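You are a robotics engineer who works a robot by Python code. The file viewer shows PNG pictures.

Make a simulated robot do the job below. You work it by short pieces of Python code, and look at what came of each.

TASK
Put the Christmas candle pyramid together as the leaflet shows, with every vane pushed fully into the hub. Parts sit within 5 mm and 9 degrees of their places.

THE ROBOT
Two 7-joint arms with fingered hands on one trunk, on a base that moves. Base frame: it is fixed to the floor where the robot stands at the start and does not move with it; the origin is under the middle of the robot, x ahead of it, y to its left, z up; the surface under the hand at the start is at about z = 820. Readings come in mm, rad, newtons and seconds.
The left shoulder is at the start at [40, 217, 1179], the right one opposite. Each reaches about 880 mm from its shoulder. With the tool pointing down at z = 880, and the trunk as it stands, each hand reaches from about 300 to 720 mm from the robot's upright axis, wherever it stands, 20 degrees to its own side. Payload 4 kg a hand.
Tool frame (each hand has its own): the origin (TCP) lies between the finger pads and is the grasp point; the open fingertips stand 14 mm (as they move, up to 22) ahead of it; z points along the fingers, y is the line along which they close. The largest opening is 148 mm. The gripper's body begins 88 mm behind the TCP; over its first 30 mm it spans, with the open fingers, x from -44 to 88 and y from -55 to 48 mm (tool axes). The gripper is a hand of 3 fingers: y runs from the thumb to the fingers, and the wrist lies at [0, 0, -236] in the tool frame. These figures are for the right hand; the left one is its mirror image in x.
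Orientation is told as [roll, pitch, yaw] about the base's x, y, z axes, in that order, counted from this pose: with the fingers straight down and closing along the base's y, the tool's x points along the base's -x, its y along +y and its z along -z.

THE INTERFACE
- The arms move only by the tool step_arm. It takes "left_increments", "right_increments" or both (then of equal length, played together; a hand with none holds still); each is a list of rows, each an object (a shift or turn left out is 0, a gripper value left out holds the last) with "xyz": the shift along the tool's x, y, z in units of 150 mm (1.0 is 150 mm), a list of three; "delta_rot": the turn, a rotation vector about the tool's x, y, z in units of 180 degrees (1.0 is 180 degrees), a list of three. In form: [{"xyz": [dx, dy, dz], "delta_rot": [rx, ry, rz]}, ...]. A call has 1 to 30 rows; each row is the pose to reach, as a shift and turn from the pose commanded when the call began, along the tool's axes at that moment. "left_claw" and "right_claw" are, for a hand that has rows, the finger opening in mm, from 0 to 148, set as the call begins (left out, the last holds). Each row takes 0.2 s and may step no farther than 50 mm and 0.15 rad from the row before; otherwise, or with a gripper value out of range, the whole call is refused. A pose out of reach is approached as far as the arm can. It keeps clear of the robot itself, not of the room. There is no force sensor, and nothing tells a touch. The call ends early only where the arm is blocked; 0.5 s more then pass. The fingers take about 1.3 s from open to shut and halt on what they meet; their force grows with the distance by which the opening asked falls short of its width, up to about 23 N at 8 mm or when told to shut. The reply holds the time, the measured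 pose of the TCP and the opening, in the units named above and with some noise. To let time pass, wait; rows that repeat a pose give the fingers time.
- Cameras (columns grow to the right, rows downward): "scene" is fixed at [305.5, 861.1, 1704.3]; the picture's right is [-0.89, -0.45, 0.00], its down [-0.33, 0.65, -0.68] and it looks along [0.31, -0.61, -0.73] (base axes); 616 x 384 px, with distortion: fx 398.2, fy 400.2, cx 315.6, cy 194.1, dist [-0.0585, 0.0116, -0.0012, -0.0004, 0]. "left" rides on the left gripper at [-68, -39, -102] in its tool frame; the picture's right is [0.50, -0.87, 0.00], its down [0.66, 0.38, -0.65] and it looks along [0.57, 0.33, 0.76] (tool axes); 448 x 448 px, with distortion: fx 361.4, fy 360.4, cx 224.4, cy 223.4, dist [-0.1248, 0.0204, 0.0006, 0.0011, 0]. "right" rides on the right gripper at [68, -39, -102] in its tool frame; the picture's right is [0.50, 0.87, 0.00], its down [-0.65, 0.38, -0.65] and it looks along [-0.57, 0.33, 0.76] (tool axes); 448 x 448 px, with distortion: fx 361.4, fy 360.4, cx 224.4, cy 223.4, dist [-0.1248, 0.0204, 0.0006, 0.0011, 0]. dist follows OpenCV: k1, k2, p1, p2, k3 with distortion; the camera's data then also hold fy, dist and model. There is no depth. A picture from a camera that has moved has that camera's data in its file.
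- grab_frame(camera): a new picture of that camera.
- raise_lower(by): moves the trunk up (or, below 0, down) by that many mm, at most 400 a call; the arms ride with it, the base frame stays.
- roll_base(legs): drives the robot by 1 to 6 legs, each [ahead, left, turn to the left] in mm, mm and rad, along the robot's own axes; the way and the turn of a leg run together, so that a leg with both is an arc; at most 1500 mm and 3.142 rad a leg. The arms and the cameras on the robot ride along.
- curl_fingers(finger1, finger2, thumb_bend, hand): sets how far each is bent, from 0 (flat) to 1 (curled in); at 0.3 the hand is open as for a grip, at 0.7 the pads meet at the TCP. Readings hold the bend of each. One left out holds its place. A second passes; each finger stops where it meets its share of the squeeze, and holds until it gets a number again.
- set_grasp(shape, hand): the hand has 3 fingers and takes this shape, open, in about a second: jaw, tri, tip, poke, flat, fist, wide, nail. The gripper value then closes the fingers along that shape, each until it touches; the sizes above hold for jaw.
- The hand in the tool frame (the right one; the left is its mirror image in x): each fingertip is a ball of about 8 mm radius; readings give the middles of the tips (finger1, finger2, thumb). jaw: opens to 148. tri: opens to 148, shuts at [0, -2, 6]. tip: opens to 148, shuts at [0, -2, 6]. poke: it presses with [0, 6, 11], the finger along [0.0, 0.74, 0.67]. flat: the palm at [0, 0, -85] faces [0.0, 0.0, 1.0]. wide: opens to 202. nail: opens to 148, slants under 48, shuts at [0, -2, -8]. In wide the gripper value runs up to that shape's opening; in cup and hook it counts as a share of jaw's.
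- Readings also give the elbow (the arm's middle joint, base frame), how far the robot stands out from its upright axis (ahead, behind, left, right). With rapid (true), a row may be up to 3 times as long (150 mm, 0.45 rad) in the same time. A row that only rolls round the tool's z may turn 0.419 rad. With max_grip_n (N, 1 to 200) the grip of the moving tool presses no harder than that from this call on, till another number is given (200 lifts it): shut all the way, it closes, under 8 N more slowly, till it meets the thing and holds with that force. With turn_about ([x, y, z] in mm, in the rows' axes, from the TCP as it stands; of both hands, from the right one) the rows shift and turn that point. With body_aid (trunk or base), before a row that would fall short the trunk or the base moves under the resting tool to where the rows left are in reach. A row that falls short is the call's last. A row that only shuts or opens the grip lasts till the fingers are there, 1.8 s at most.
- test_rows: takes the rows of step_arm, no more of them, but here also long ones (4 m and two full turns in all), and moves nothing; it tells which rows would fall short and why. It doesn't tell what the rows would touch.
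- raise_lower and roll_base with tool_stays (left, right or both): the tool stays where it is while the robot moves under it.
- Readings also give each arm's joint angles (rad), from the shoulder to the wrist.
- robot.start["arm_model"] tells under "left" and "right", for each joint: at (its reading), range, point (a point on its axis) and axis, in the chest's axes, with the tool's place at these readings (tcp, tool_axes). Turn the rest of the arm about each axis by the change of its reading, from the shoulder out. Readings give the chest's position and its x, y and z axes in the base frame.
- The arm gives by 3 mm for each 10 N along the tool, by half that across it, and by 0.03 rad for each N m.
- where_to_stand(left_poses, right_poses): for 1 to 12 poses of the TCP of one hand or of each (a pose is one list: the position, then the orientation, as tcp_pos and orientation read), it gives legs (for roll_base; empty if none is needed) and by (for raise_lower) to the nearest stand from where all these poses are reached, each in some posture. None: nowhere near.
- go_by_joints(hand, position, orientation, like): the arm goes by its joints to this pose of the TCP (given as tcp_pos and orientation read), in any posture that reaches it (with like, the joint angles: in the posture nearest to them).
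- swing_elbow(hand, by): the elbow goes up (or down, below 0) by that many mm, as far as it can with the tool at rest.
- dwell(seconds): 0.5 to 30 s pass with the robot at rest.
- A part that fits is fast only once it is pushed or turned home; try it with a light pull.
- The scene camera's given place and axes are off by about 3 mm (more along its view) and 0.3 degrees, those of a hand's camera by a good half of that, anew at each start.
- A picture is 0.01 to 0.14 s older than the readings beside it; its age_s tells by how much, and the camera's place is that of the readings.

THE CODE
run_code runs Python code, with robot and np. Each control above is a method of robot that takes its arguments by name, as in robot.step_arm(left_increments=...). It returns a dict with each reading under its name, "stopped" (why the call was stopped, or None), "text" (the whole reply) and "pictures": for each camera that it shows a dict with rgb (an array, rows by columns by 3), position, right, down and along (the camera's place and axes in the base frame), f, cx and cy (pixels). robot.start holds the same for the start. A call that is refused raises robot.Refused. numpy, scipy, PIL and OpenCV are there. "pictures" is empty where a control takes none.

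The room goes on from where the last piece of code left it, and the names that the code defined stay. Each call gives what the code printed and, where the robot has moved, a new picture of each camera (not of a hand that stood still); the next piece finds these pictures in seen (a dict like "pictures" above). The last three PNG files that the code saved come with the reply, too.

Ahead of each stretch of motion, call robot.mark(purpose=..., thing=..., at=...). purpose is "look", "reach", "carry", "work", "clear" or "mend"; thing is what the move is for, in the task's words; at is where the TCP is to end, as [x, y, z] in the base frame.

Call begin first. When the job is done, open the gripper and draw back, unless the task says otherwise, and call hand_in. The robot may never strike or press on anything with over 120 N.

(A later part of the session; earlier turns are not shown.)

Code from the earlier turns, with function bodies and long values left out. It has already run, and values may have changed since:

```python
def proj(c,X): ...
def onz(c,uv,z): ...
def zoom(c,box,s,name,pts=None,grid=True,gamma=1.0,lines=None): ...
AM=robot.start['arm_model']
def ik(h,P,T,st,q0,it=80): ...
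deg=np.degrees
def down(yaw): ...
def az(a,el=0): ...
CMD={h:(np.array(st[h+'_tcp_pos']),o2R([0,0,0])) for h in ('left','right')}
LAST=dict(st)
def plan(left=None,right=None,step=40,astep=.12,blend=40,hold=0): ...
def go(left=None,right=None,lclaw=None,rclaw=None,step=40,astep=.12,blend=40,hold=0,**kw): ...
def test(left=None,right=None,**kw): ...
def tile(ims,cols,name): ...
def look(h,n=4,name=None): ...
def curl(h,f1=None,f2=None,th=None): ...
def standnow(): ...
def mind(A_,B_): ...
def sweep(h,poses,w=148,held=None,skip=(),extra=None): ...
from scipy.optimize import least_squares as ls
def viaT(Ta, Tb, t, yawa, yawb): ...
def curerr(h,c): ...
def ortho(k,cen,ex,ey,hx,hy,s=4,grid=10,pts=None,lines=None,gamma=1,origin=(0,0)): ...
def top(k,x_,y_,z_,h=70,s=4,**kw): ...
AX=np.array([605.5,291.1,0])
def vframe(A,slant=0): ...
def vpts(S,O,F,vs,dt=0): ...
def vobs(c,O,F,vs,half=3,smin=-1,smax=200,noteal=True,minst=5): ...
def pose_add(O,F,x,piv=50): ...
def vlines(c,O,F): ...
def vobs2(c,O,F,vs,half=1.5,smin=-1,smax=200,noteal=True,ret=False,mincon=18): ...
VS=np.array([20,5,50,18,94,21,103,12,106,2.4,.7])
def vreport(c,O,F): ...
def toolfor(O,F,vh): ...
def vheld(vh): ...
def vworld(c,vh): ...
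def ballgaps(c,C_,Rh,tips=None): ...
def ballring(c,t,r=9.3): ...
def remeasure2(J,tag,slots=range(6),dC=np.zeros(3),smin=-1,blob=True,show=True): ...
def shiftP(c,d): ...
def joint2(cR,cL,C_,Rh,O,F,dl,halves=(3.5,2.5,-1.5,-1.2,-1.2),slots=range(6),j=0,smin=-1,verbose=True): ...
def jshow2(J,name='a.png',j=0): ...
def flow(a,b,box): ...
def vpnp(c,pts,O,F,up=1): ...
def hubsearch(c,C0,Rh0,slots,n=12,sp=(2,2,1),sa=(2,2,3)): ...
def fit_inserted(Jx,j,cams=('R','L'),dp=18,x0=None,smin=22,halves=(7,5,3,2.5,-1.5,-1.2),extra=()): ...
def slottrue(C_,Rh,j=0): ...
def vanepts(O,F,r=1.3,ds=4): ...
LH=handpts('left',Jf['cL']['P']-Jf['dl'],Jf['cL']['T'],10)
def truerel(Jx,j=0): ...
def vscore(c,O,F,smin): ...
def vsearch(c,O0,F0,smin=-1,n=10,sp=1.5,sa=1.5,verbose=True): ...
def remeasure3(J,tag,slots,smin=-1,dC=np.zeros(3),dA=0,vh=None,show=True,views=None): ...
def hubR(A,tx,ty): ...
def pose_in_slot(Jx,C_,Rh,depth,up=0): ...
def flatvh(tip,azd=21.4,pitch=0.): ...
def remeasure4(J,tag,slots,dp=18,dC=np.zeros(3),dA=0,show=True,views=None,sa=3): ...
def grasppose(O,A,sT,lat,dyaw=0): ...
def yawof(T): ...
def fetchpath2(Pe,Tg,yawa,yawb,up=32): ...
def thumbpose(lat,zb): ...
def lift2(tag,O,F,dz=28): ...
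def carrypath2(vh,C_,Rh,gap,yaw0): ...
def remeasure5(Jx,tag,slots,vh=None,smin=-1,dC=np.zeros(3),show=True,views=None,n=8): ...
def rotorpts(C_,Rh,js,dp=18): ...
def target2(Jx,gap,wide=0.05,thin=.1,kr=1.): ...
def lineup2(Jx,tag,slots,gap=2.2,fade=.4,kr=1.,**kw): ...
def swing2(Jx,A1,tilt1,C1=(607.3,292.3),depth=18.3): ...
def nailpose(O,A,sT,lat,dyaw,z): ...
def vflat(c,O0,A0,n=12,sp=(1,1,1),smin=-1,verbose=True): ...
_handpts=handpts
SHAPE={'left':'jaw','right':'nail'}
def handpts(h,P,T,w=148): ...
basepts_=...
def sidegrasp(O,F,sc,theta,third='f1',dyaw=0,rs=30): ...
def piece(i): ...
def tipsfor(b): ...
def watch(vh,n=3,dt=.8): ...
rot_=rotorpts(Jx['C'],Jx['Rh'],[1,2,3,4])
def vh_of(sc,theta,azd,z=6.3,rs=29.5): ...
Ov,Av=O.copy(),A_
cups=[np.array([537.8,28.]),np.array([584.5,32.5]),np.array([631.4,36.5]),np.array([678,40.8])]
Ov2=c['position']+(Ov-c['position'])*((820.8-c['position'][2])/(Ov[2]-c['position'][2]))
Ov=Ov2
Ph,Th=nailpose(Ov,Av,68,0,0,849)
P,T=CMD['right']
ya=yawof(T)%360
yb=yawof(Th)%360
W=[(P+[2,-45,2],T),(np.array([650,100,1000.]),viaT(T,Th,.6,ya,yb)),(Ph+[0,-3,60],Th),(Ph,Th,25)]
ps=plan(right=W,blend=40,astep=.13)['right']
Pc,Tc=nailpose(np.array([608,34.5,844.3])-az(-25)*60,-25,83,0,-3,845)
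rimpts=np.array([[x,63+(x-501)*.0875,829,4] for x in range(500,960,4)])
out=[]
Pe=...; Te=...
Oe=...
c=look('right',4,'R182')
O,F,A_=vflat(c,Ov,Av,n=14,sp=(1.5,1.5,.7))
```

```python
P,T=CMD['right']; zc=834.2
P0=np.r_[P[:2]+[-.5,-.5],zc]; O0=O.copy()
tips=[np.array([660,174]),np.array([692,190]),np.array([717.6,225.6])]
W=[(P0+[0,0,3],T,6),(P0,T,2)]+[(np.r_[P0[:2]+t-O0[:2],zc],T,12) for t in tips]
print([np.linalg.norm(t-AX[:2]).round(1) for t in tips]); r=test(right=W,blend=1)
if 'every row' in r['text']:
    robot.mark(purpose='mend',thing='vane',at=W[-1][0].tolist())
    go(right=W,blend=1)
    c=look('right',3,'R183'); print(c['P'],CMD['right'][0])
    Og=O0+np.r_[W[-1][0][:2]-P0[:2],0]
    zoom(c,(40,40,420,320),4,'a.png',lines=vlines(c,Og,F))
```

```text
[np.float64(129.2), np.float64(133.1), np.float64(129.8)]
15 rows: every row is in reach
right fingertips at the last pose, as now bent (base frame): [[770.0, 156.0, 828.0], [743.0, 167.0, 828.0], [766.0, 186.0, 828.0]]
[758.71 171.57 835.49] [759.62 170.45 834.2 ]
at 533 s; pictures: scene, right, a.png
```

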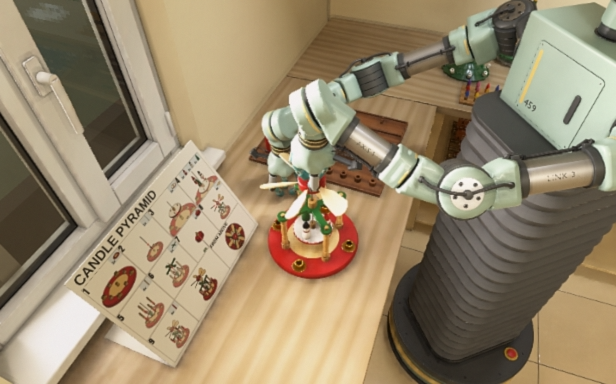

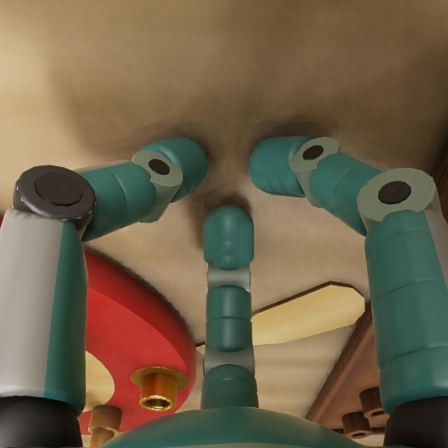

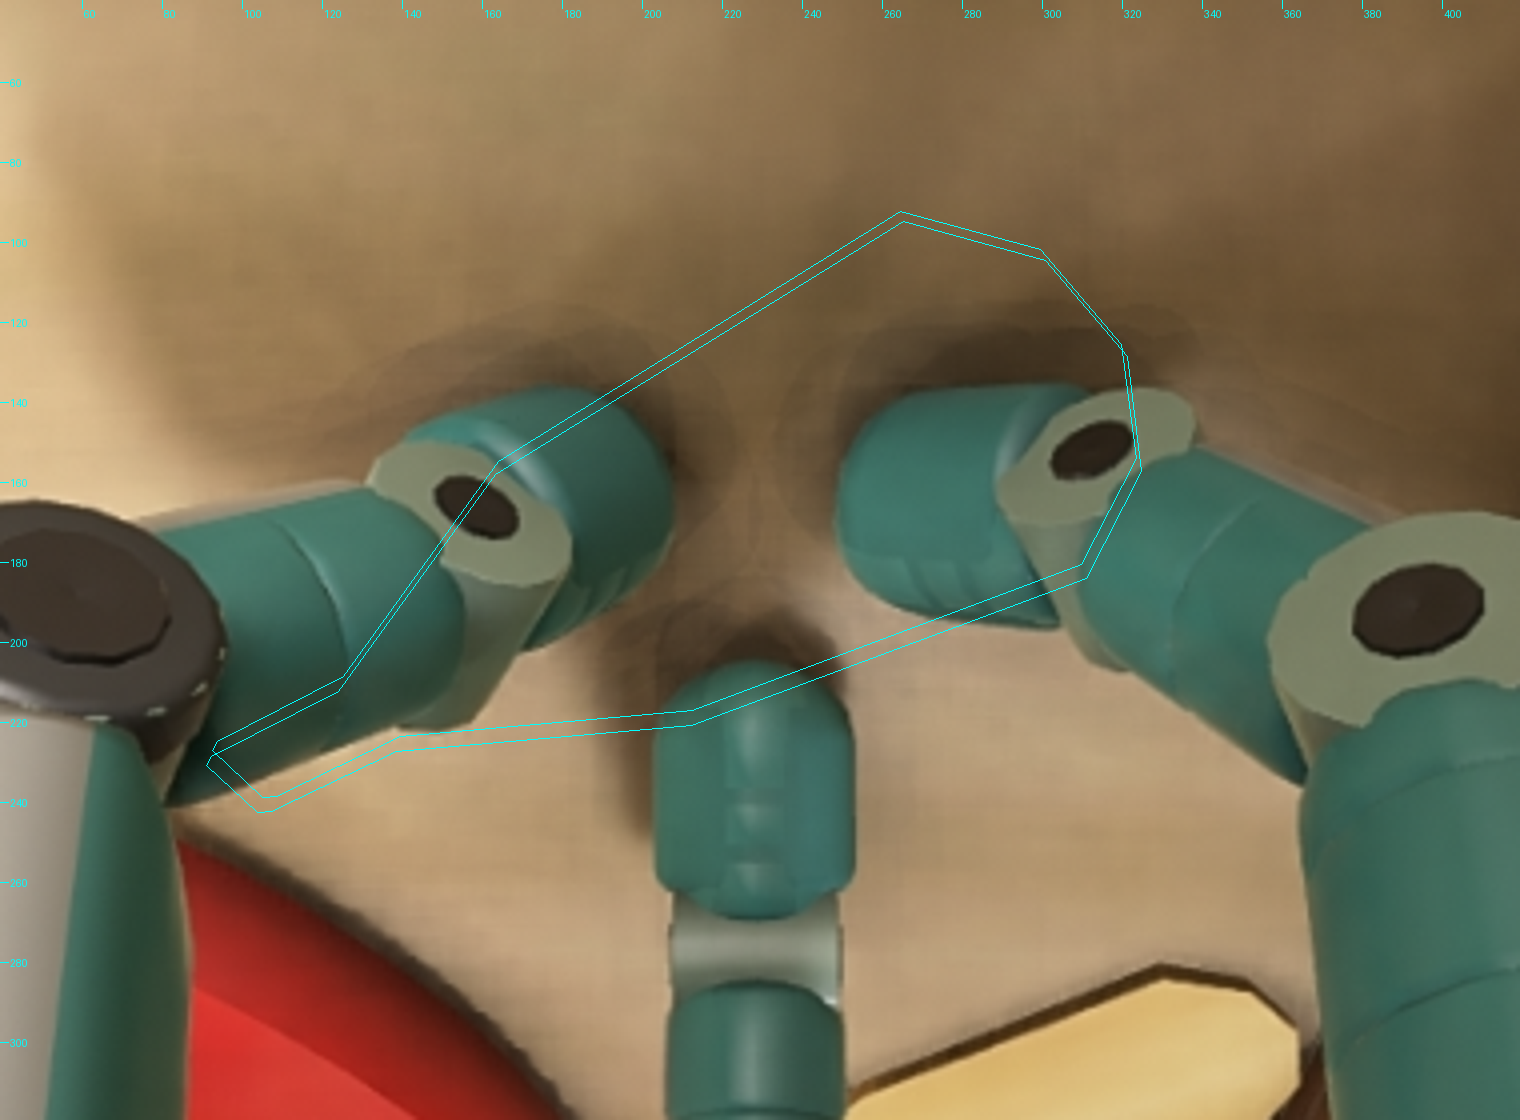

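```python
c=R183
O3,F3,A3=vflat(c,Ov,Av,n=20,sp=(1.5,1.5,1))
zoom(c,(170,250,400,400),6,'a.png',lines=vlines(c,O3,F3))
def vmulti(cs,O,A,halves=(3,2,-1.5,-1.2)):
    F=vframe(A); ex=lambda x:np.r_[x[:3],0,0,x[3]]
    for hf in halves:
        ob=[(vobs(c,O,F,VS,hf) if hf>0 else vobs2(c,O,F,VS,-hf)) for c in cs]
        s=ls(lambda x:np.concatenate([((proj(c,vpts(S,*pose_add(O,F,ex(x)),VS))-p)*nn).sum(1) for c,(S,p,nn) in zip(cs,ob)]),np.zeros(4),loss='soft_l1',f_scale=.3); O,F=pose_add(O,F,ex(s.x))
    print(O.round(2),deg(np.arctan2(F[1,0],F[0,0])).round(2),[len(o[0]) for o in ob],np.median(abs(s.fun)).round(2)); return O,F
vmulti([R181,R183],O3,A3); vmulti([R182,R183],O3,A3); vmulti([R181,R182,R183],O3,A3)
cL=look('left',3,'L183'); print(LAST['right_fingertips'])
```

```text
flat score 81.7 [626.42 171.07 821.6 ] -51.61
[626.82 171.17 822.02] -51.39 [79, 87] 0.12
[627.47 171.39 822.29] -51.59 [27, 87] 0.12
[626.99 171.15 822.09] -51.38 [79, 25, 87] 0.19
[[14.2, 9.5, 6.3], [-14.8, 9.1, 6.5], [0.3, -17.3, 6.2]]
at 533 s; pictures: a.png
```

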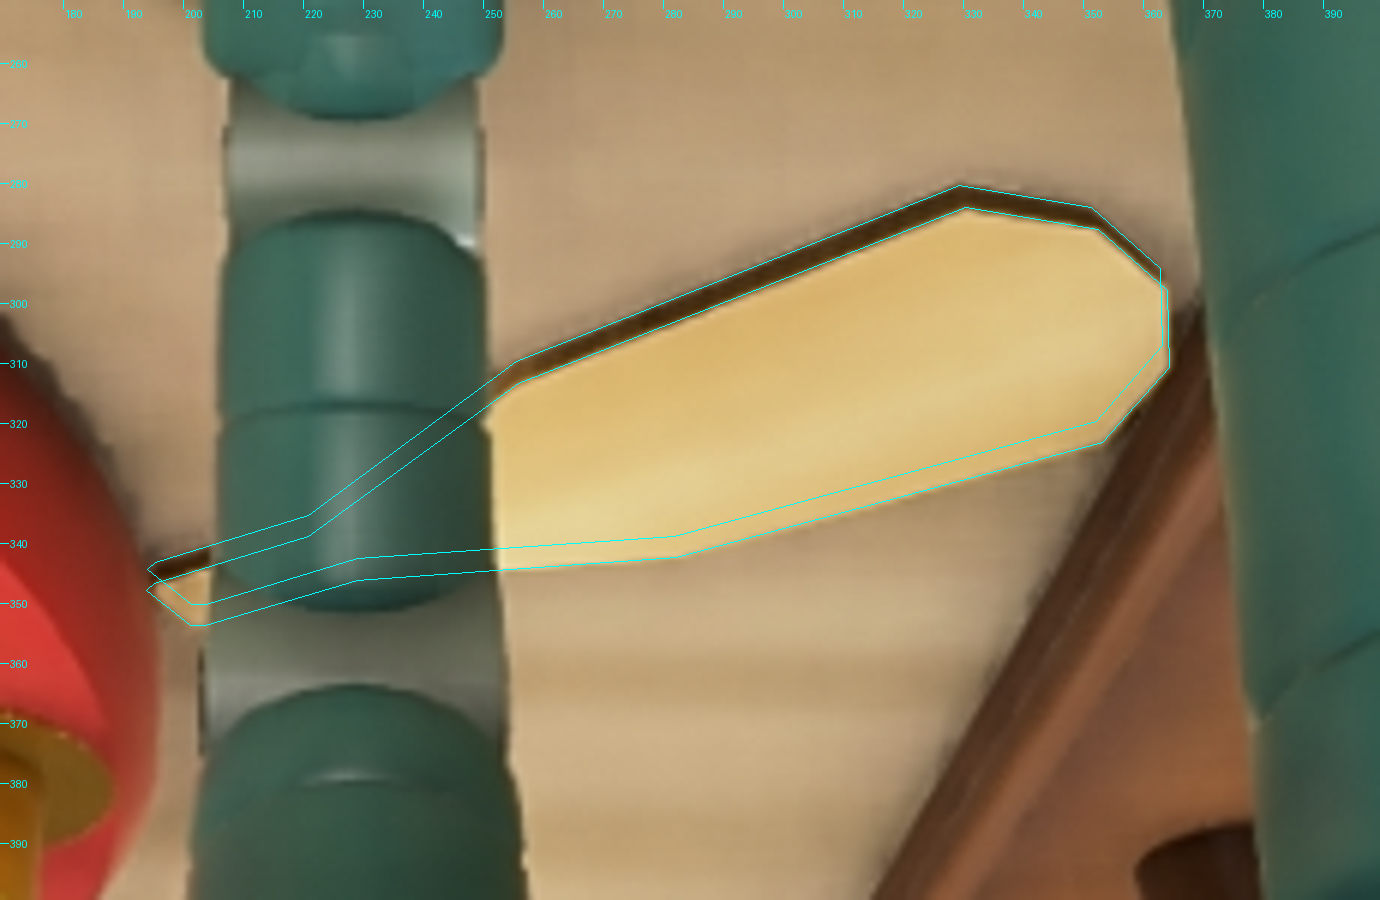

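```python
Ov=np.array([627.,171.15,821.9]); Av=-51.4
c=R183
for px in((369,300),(316,400),(368,325),(330,400)): print(px,onz(c,px,820.6).round(1),onz(c,px,832.5).round(1))
rimpts=np.array([[x,63.5+(x-501)*.0875,z,4] for x in range(500,960,4) for z in(824,829)])
def pusher(B,yaw,z): T=down(yaw); return np.r_[B-(T@np.array([14.6,9.,0]))[:2],z],T
Fv=vframe(Av); B0=(Ov+Fv@[69,-31,0])[:2]; print(B0)
P,T=CMD['right']; Ps,Ts=pusher(B0,182,834.2)
W=[(P+[-3,-3,20],T,14),(Ps+[8,5,26],Ts),(Ps+[0,0,9],Ts,10)]
ps=plan(right=W,blend=10,astep=.13)['right']
ex={'rotor':rot_,'LH':LH,'base':basepts_,'rim':rimpts,'vane':vanepts(Ov,Fv)}
sweep('right',ps,w=18,skip=('santa','tree','snow','disc','shaft'),extra=ex); sweep('right',[(Ps,Ts)],w=18,skip=('santa','tree','snow','disc','shaft'),extra=ex)
r=test(right=W+[(Ps,Ts),pusher(np.array([699,113.5]),180,834.2),pusher(np.array([738,163]),163,834.2)],blend=10,astep=.13)
```

```text
(369, 300) [688.5  81.8 820.6] [703.2  92.1 832.5]
(316, 400) [553.7  67.7 820.6] [581.8  79.4 832.5]
(368, 325) [664.6  71.7 820.6] [681.7  83.  832.5]
(330, 400) [554.3  55.8 820.6] [582.4  68.7 832.5]
[645.82  97.88]
closest [('rim', (np.float64(10.0), 7)), ('vane', (np.float64(10.0), 7)), ('base', (np.float64(25.1), 7)), ('cs_a', (np.float64(29.3), 7)), ('rotor', (np.float64(36.7), 0))] of 8
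closest [('vane', (np.float64(4.3), 0)), ('rim', (np.float64(4.4), 0)), ('base', (np.float64(21.1), 0)), ('cs_a', (np.float64(25.5), 0)), ('cand1', (np.float64(64.2), 0))] of 1
12 rows: every row is in reach
right fingertips at the last pose, as now bent (base frame): [[738.0, 163.0, 828.0], [710.0, 171.0, 828.0], [732.0, 192.0, 828.0]]
at 533 s; pictures: scene
```

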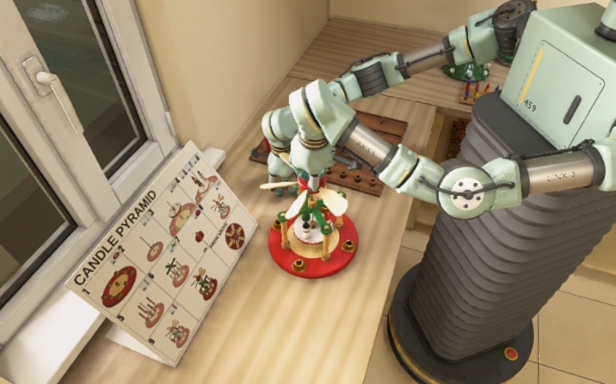

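```python
P1,T1=pusher(np.array([660,104.]),182,834.2); P2,T2=pusher(np.array([699,115.]),180,834.2)
W2=W+[(Ps,Ts,5),(P1,T1,7),(P2,T2,11)]
robot.mark(purpose='mend',thing='vane',at=P2.tolist())
go(right=W2,blend=3,astep=.13)
c=look('right',3,'R184'); print(c['P'],CMD['right'][0])
Og=np.array([665,181,821.9]); zoom(c,(0,0,448,448),2,'a.png',lines=vlines(c,Og,vframe(-44)))
```

```text
[682.83 124.58 835.21] [684.4 124.  834.2]
at 537 s; pictures: scene, right, a.png
```

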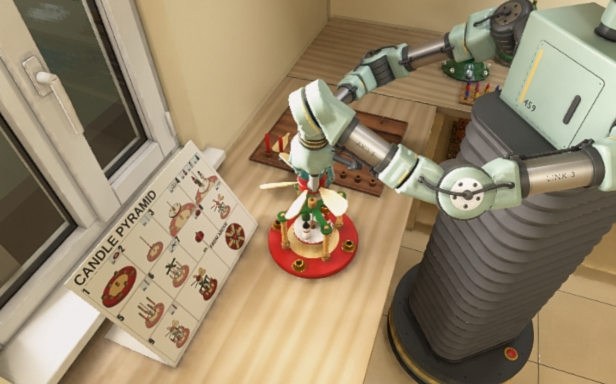

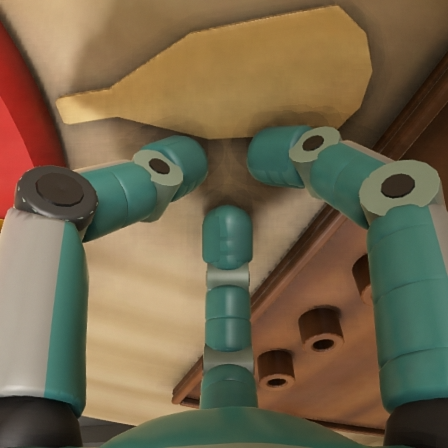

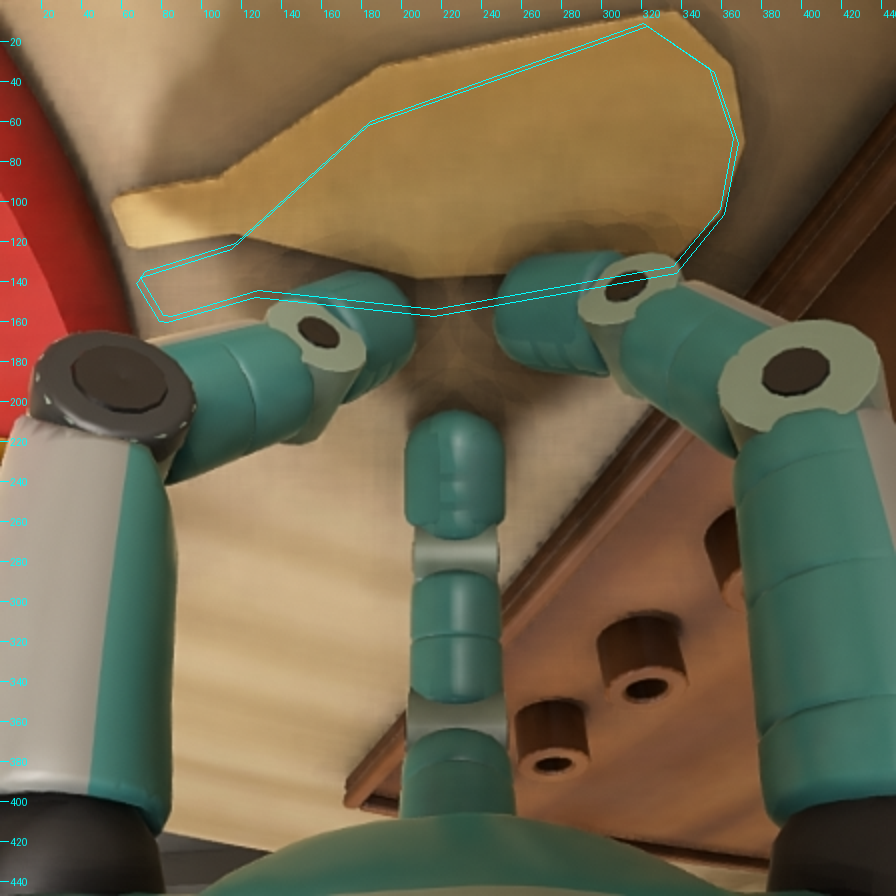

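```python
tip=onz(c,(59,111),823.1); end=onz(c,(372,71),823.1); A0=deg(np.arctan2(*(end-tip)[1::-1])); print(tip,end,A0,np.linalg.norm(end-tip))
O,F,A_=vflat(c,tip-[0,0,1.3],A0,n=14,sp=(1,1,.5)); print(np.linalg.norm(O[:2]-AX[:2]))
print([(F.T@(c['P']+c['T']@np.array(t)-O)).round(1).tolist() for t in LAST['right_fingertips']],LAST['right_fingertips'])
zoom(c,(20,0,420,200),4,'a.png',lines=vlines(c,O,F))
```

```text
[678.17 190.06 823.1 ] [742.5  105.79 823.1 ] -52.64304653686589 106.01980006956931
flat score 87.5 [677.34 190.24 821.16] -52.47
123.83296718300234
[[70.8, -27.0, 8.6], [52.3, -54.7, 8.2], [41.8, -24.9, 7.9]] [[16.2, 7.0, 5.4], [-17.0, 9.1, 5.8], [0.3, -17.3, 6.2]]
at 537 s; pictures: a.png
```

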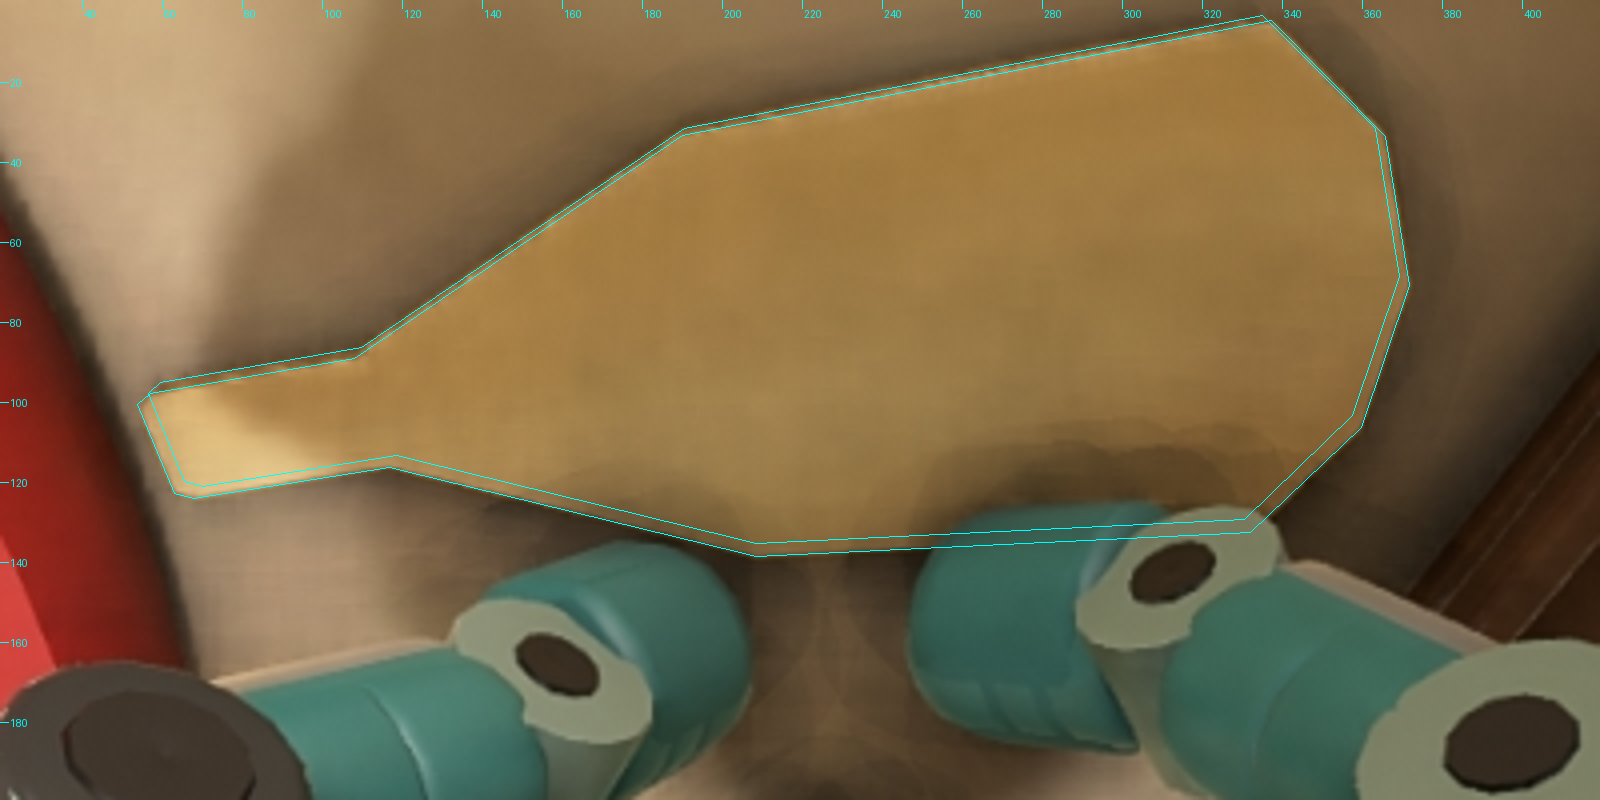

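```python
B1=np.array([699,115.])+az(42)[:2]*67
P3,T3=pusher(B1,168,834.3); W=[(P3,T3,12),(P3+[-2,-2,6],T3,8),(P3+[8,-3,34],T3,16)]
r=test(right=W,blend=1)
ex={'rotor':rot_,'LH':LH,'base':basepts_,'rim':rimpts}
sweep('right',plan(right=W,blend=1)['right'],w=18,skip=('santa','tree','snow','disc','shaft'),extra=ex)
if 'every row' in r['text']:
    robot.mark(purpose='mend',thing='vane',at=P3.tolist())
    go(right=W,blend=1)
    c=look('right',3,'R185'); print(c['P'],CMD['right'][0])
    Og=O+np.r_[az(42)[:2]*67,0]; zoom(c,(0,0,448,448),2,'a.png',lines=vlines(c,Og,vframe(-55)))
```

```text
10 rows: every row is in reach
right fingertips at the last pose, as now bent (base frame): [[761.0, 158.0, 862.0], [727.0, 163.0, 862.0], [748.0, 185.0, 862.0]]
closest [('rim', (np.float64(15.9), 0)), ('base', (np.float64(22.5), 1)), ('rotor', (np.float64(25.2), 6)), ('cand1', (np.float64(40.2), 0)), ('cross', (np.float64(45.4), 5))] of 10
[745.54 169.37 867.98] [744.38 168.67 868.3 ]
at 540 s; pictures: scene, right, a.png
```

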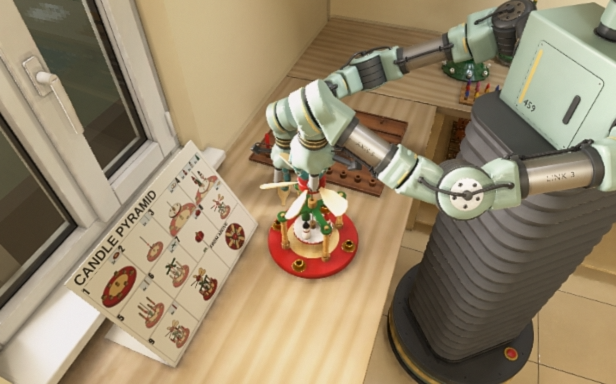

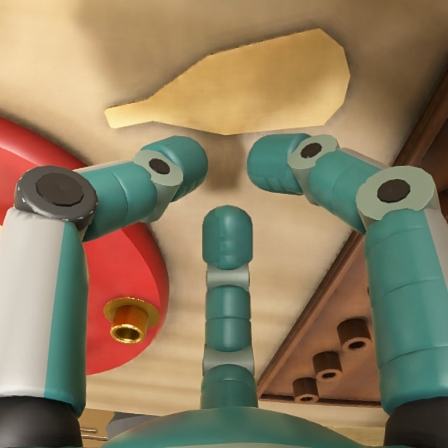

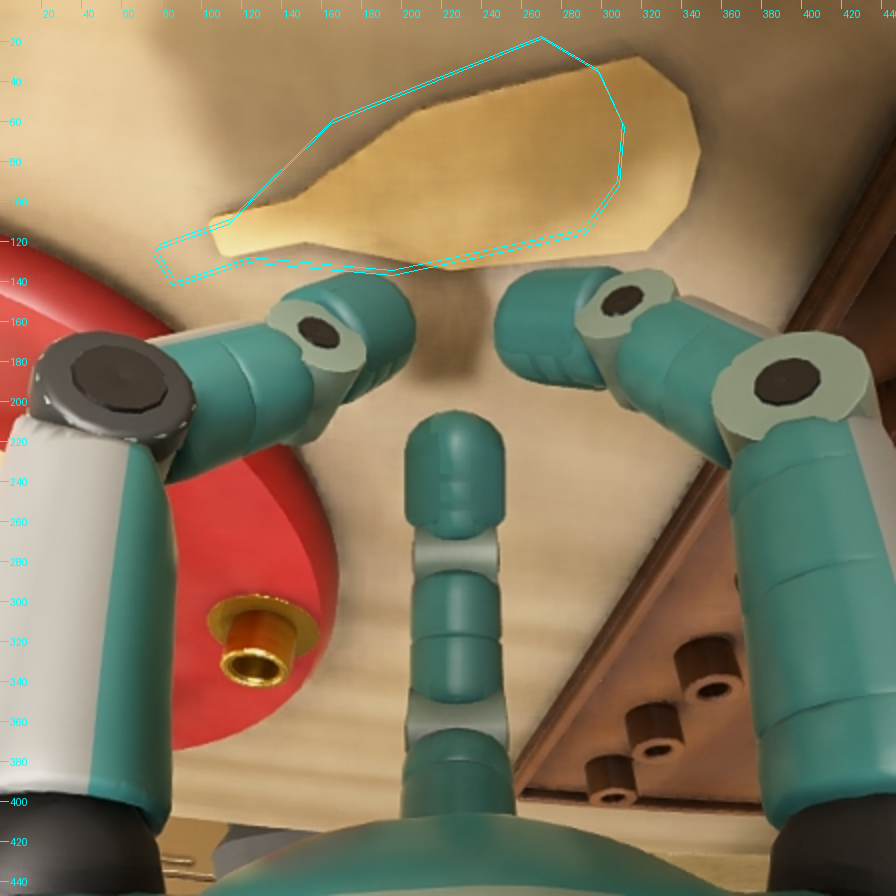

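```python
tip=onz(c,(107,118),822.6); end=onz(c,(349,75),822.6); A0=deg(np.arctan2(*(end-tip)[1::-1]))
O,F,A_=vflat(c,tip-[0,0,1.3],A0,n=14,sp=(1,1,.5)); Ov,Av=O.copy(),A_
zoom(c,(60,0,420,200),4,'a.png',lines=vlines(c,O,F))
for px in((445,132),(400,195),(360,235),(258,398)): print(px,onz(c,px,820.6).round(1))
SHAPE['right']='nail'
for dy in(-8,-4,0,4,8):
    Pe,Te=nailpose(Ov,Av,83,0,dy,823); H=handpts('right',Pe,Te,52); print(dy,Pe,round(mind(H,rimpts),1),round(mind(H,basepts_),1),ik('right',Pe,Te,standnow(),[.8,.77,-.89,1.5,1.7,-1.87,-2.6]))
SHAPE['right']='jaw'
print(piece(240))
```

```text
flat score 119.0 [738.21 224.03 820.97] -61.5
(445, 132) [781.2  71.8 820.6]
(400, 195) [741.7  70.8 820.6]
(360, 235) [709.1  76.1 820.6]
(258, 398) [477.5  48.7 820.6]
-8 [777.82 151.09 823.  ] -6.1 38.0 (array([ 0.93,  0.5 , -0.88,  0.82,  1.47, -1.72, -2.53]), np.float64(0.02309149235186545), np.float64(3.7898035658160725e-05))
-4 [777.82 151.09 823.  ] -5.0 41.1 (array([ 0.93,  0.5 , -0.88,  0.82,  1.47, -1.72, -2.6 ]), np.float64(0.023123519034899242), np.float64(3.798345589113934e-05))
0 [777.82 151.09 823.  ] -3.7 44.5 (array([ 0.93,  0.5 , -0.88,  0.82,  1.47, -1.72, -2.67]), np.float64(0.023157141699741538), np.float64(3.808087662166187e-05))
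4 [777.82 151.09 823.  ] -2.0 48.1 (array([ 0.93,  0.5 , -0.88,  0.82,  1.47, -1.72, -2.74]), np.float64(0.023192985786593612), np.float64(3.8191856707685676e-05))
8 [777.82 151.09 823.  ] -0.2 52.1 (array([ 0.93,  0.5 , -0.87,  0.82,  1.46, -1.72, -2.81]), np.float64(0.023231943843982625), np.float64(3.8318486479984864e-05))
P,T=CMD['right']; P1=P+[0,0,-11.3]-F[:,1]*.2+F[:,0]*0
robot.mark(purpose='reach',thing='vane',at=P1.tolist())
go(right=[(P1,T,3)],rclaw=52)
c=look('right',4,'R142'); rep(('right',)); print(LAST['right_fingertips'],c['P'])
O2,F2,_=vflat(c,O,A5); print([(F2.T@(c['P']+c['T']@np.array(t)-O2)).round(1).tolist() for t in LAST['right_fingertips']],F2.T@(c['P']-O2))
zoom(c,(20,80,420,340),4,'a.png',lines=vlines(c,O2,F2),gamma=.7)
at 540 s; pictures: a.png
```

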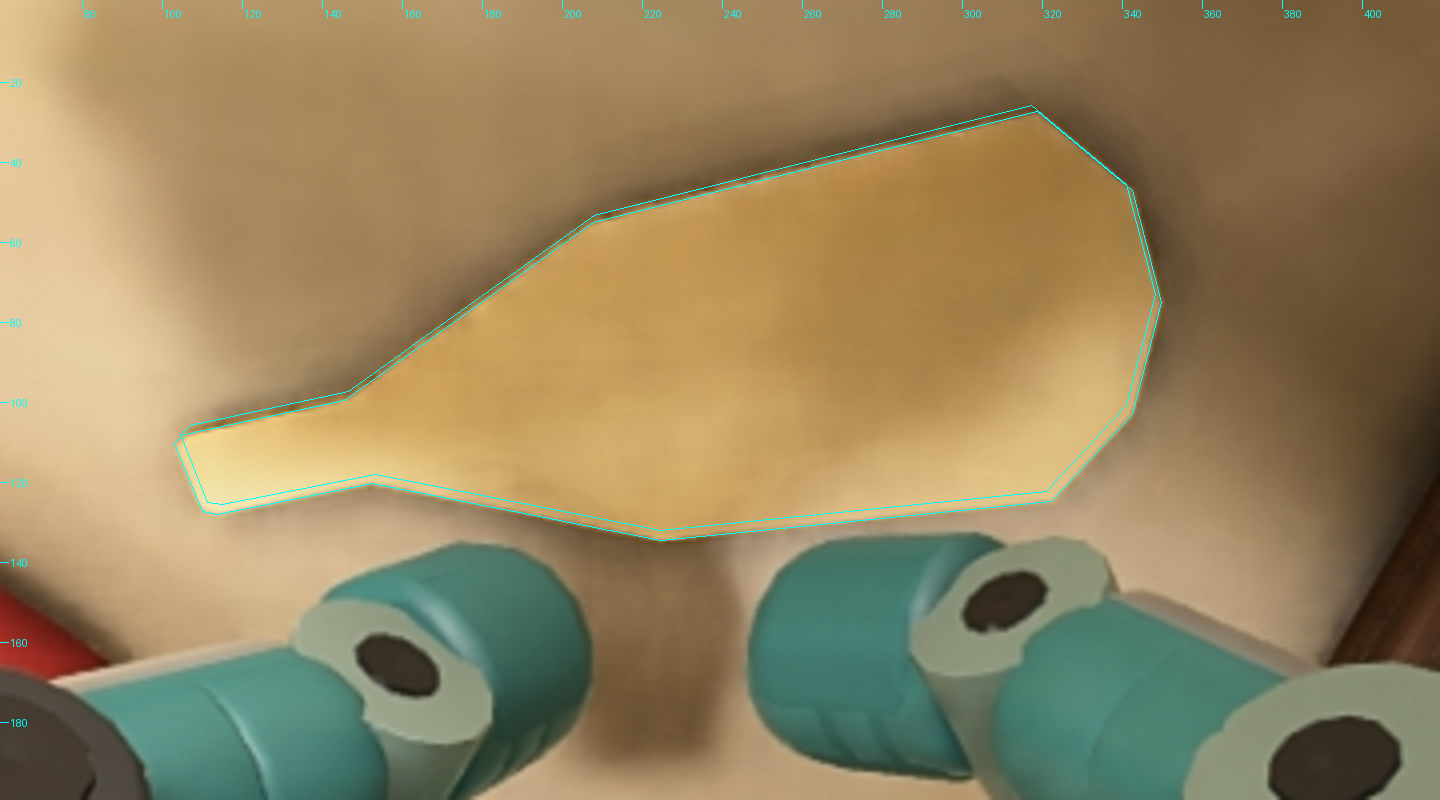

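```python
for k in('R141','R142','R144'):
    c=globals()[k]; P_,T_=c['P'],c['T']
    u=T_@az(30); v=T_@az(-60)
    ims=ortho(k,P_+v*9+u*50-T_[:,2]*15,u,-T_[:,2],40,35,s=8,origin=(50,15))
    globals()['im'+k]=ims
tile([imR141,imR142,imR144,top('R185',790,100,820.6,h=40,s=7),top('R185',790,100,832.5,h=40,s=7),top('R184',740,100,820.6,h=40,s=7)],3,'a.png')
```

```text
at 540 s; pictures: a.png
```

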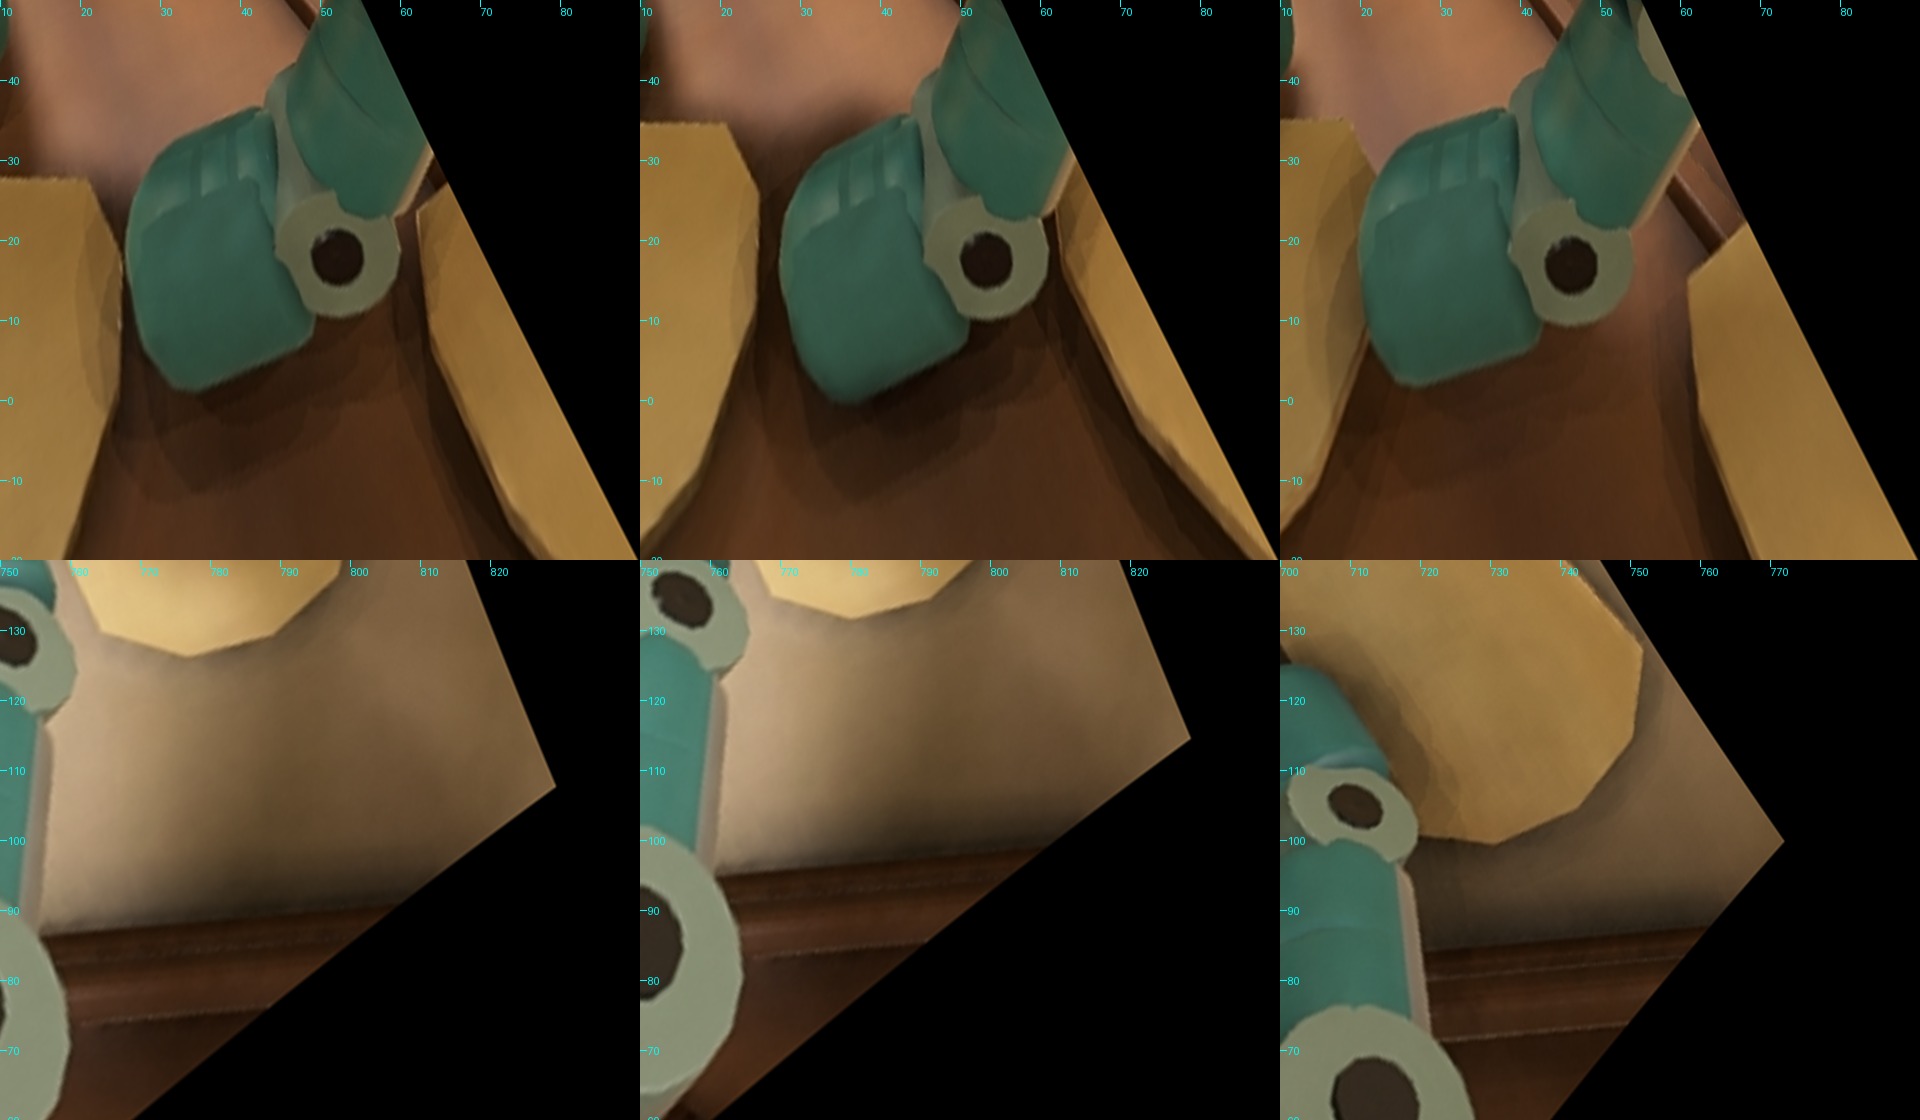

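```python
for k in('R141','R142','R143'):
    c_=globals()[k]; O_,F_,_=vflat(c_,np.array([702.,-14.5,827.7]),-52.5,n=10,sp=(1.5,1.5,.5),verbose=False); print(k,c_['P'],O_,end=' '); vreport(c_,O_,F_)
_hp_old=handpts
def handpts(h,P,T,w=148):
    if SHAPE[h]!='nail': return _handpts(h,P,T,w)
    ws=[w]*3 if np.isscalar(w) else w; S=[]; sx=1 if h=='right' else -1
    for a,wi in zip((30,150,270),ws):
        r=8+wi/2; u=az(a)*[sx,1,1]
        ch=[(r,-8,9),(r+19.5,-17.5,9),(r*.55+48,-48,12),(36,-92,13)]
        for A_,B_ in zip(ch[:-1],ch[1:]):
            for t in np.linspace(0,1,4,endpoint=False):
                v=np.array(A_)*(1-t)+np.array(B_)*t; S.append([*(u*v[0]+[0,0,v[1]]),v[2]])
    for z,r in((-125,42),(-145,44),(-175,40),(-205,40),(-236,48)): S.append([0,0,z,r])
    S.append([sx*72,-42,-110,20]); S.append([sx*55,-32,-135,15])
    S=np.array(S); return np.c_[S[:,:3]@T.T+P,S[:,3]]
SHAPE['right']='nail'
Ph,Th=nailpose(Ov,Av,83,-.5,-1,Ov[2]+14); c=R185
W=[(Ph+[-6,4,16],Th,20),(Ph,Th,8)]
sweep('right',plan(right=W,blend=8,astep=.08)['right'],w=52,skip=('santa','tree','snow','disc','shaft'),extra=ex)
robot.mark(purpose='mend',thing='vane',at=(Ph-[0,0,14]).tolist())
go(right=W,blend=8,astep=.08,rclaw=52,max_grip_n=12)
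c=look('right',4,'R186'); print(LAST['right_shape'],LAST['right_fingertips'],c['P'],CMD['right'][0],curerr('right',c))
O,F,A_=vflat(c,Ov,Av,n=12,sp=(1,1,.5)); vreport(c,O,F); print([(F.T@(c['P']+c['T']@np.array(t)-O)).round(1).tolist() for t in LAST['right_fingertips']])
zoom(c,(20,60,448,340),4,'a.png',lines=vlines(c,O,F))
```

```text
R141 [756.28 -79.08 837.25] [699.34 -13.45 823.48] tip in tool [-78.69 -36.77  13.94] axis az 26.12 pitch(tip down +) 0.12 roll -0.21
R142 [756.13 -80.19 828.78] [701.31 -16.21 826.82] tip in tool [-76.09 -36.16   1.92] axis az 25.85 pitch(tip down +) -0.02 roll -0.27
R143 [755.38 -79.15 825.98] [702.15 -11.3  827.47] tip in tool [-76.23 -40.34  -1.14] axis az 26.85 pitch(tip down +) 0.23 roll -0.08
closest [('rim', (np.float64(14.1), 8)), ('cand2', (np.float64(25.0), 8)), ('cand3', (np.float64(30.8), 8)), ('rotor', (np.float64(32.5), 0)), ('csk2', (np.float64(38.4), 8))] of 9
nail [[28.4, 17.3, -5.9], [-30.2, 16.0, -6.3], [0.1, -33.7, -5.9]] [776.1  151.84 834.76] [777.38 150.85 834.97] [-1.09  0.22  0.11]
flat score 97.5 [735.72 224.59 820.32] -61.48
tip in tool [-73.08 -39.75  14.5 ] axis az 29.05 pitch(tip down +) 0.04 roll 0.03
[[116.4, -0.6, 20.3], [64.6, -27.9, 20.8], [66.9, 30.3, 20.3]]
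at 542 s; pictures: scene, right, a.png
```

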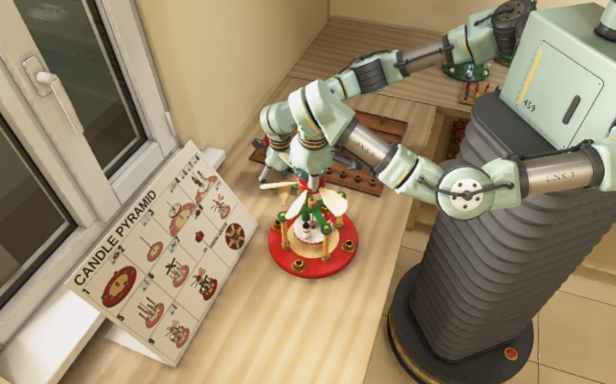

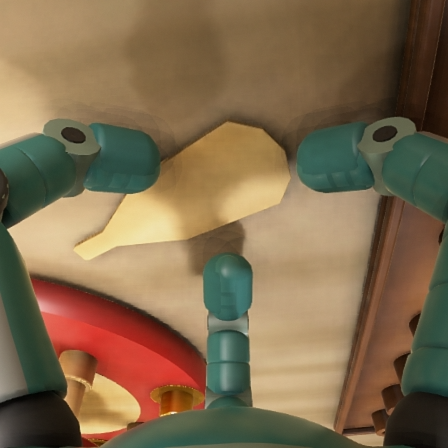

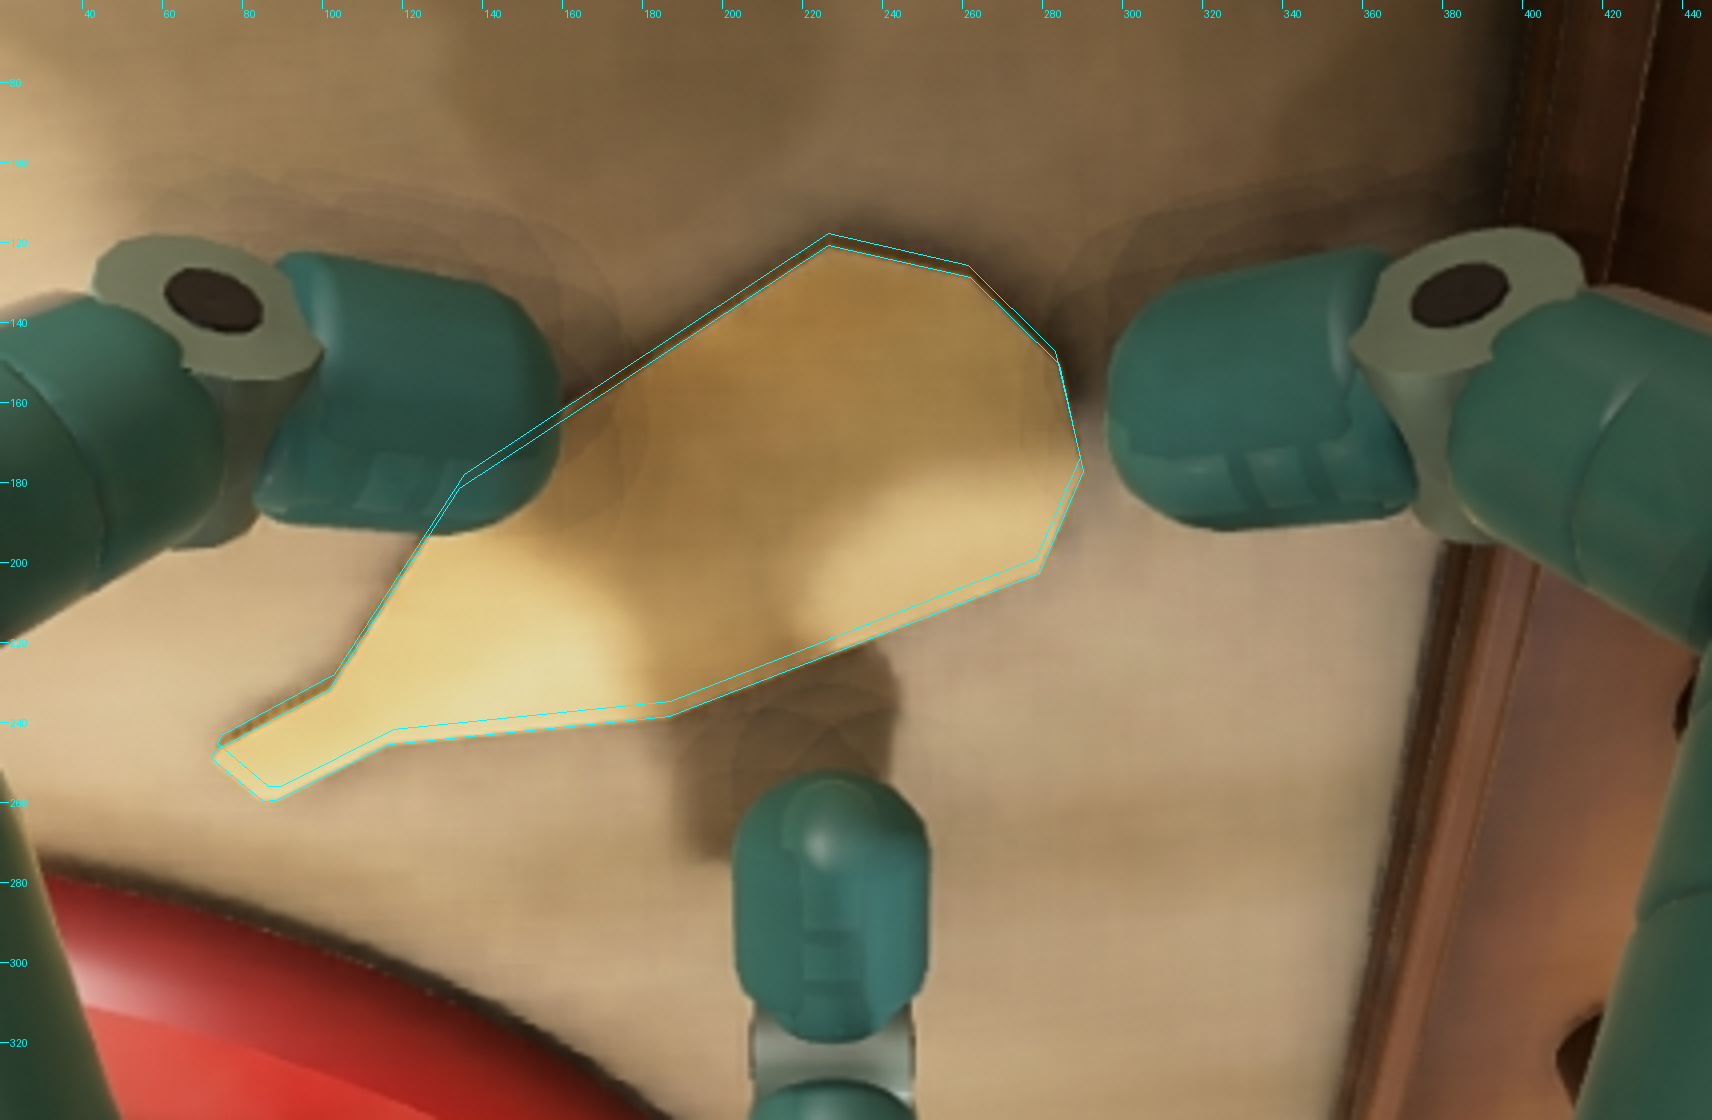

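```python
P,T=CMD['right']; P1=P+[0,0,-15.6]-F[:,1]*1.1+F[:,0]*.3
vhn=flatvh([-73.5,-40.5,-.8],29,0)
Oc=np.array([608,34.5,844.3])-az(-28)*61; Fc=vframe(-28); Pc,Tc=toolfor(Oc,Fc,vhn); print(Pc,yawof(Tc)%360)
ya=yawof(T)%360; yb=yawof(Tc)%360
def nailcarry(P0):
    return [(P0+[0,0,8],T,5),(np.r_[P0[:2]+[-4,0],850],T,16),(np.array([715,142,866.]),viaT(T,Tc,.6,ya,yb)),(np.array([645,112,866.]),viaT(T,Tc,.95,ya,yb)),(Pc+[0,6,20],Tc),(Pc+[0,0,8],Tc,10)]
sav=CMD['right']; CMD['right']=(P1,T); ps=plan(right=nailcarry(P1),blend=25,step=36)['right']; CMD['right']=sav
cuppts=np.array([[*cu,z,10] for cu in cups for z in(833,)])
ex2=dict(ex,cups=cuppts); print(len(ps))
sweep('right',ps[3:],w=42,held=vheld(vhn),skip=('santa','tree','snow','disc','shaft'),extra=ex2)
robot.mark(purpose='mend',thing='vane',at=P1.tolist())
go(right=[(P1+[0,0,5],T,6),(P1,T,2.5)],blend=.5)
c=look('right',3,'R187'); print(LAST['right_fingertips'],c['P'])
O2,F2,_=vflat(c,O,A_,n=8); vreport(c,O2,F2); print([(F2.T@(c['P']+c['T']@np.array(t)-O2)).round(1).tolist() for t in LAST['right_fingertips']])
```

```text
[628.34  23.93 843.5 ] 181.0
13
closest [('cups', (np.float64(6.8), 9)), ('base', (np.float64(14.7), 1)), ('rim', (np.float64(16.1), 9)), ('cs_a', (np.float64(16.5), 3)), ('cand2', (np.float64(24.7), 0))] of 10
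[[28.4, 17.3, -5.9], [-30.2, 16.0, -6.3], [0.1, -33.7, -5.9]] [776.23 151.51 822.04]
flat score 107.3 [736.37 224.67 820.67] -61.63
tip in tool [-72.9  -40.33   1.41] axis az 29.17 pitch(tip down +) 0.03 roll -0.25
[[116.6, -1.0, 7.2], [64.7, -28.4, 7.6], [67.0, 29.8, 7.4]]
at 543 s; pictures: scene, right
```

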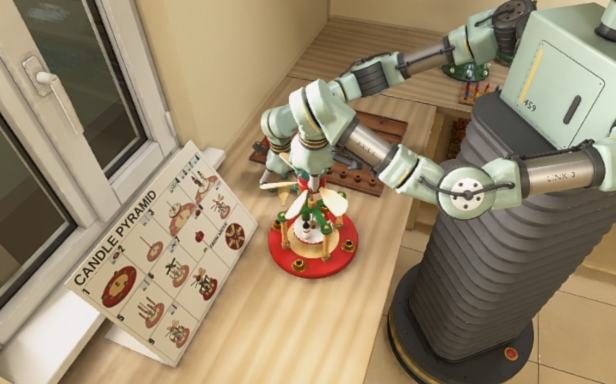

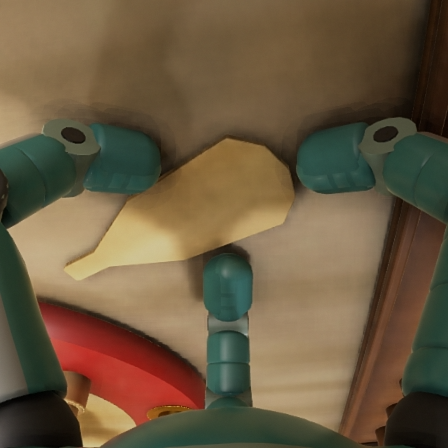

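```python
P,T=CMD['right']; P1=P+[0,0,-.8]
robot.mark(purpose='mend',thing='vane',at=(P+[0,0,14]).tolist())
go(right=[(P1,T,3)],rclaw=0,max_grip_n=5,hold=4)
print(LAST['right_fingertips'])
go(right=[(P1+[0,0,8],T,4),(P1+[0,0,16],T,8)],blend=1)
c=look('right',3,'R188'); O3,F3=vsearch(c,*vworld(c,vhn),n=12,sp=1.5,sa=2); vreport(c,O3,F3); print(O3,c['P'],LAST['right_fingertips'])
zoom(c,(20,80,420,340),4,'a.png',lines=vlines(c,O3,F3),gamma=.7)
```

```text
[[21.3, 12.8, -8.8], [-24.2, 14.3, -7.5], [-0.3, -32.0, -8.1]]
vane score 98.1
tip in tool [-74.28 -44.96  -1.03] axis az 30.46 pitch(tip down +) -0.74 roll -0.05
[739.42 227.37 836.26] [778.1  149.64 835.2 ] [[21.7, 11.2, -7.5], [-23.8, 14.1, -6.6], [-0.5, -31.8, -6.1]]
at 546 s; pictures: scene, right, a.png
```

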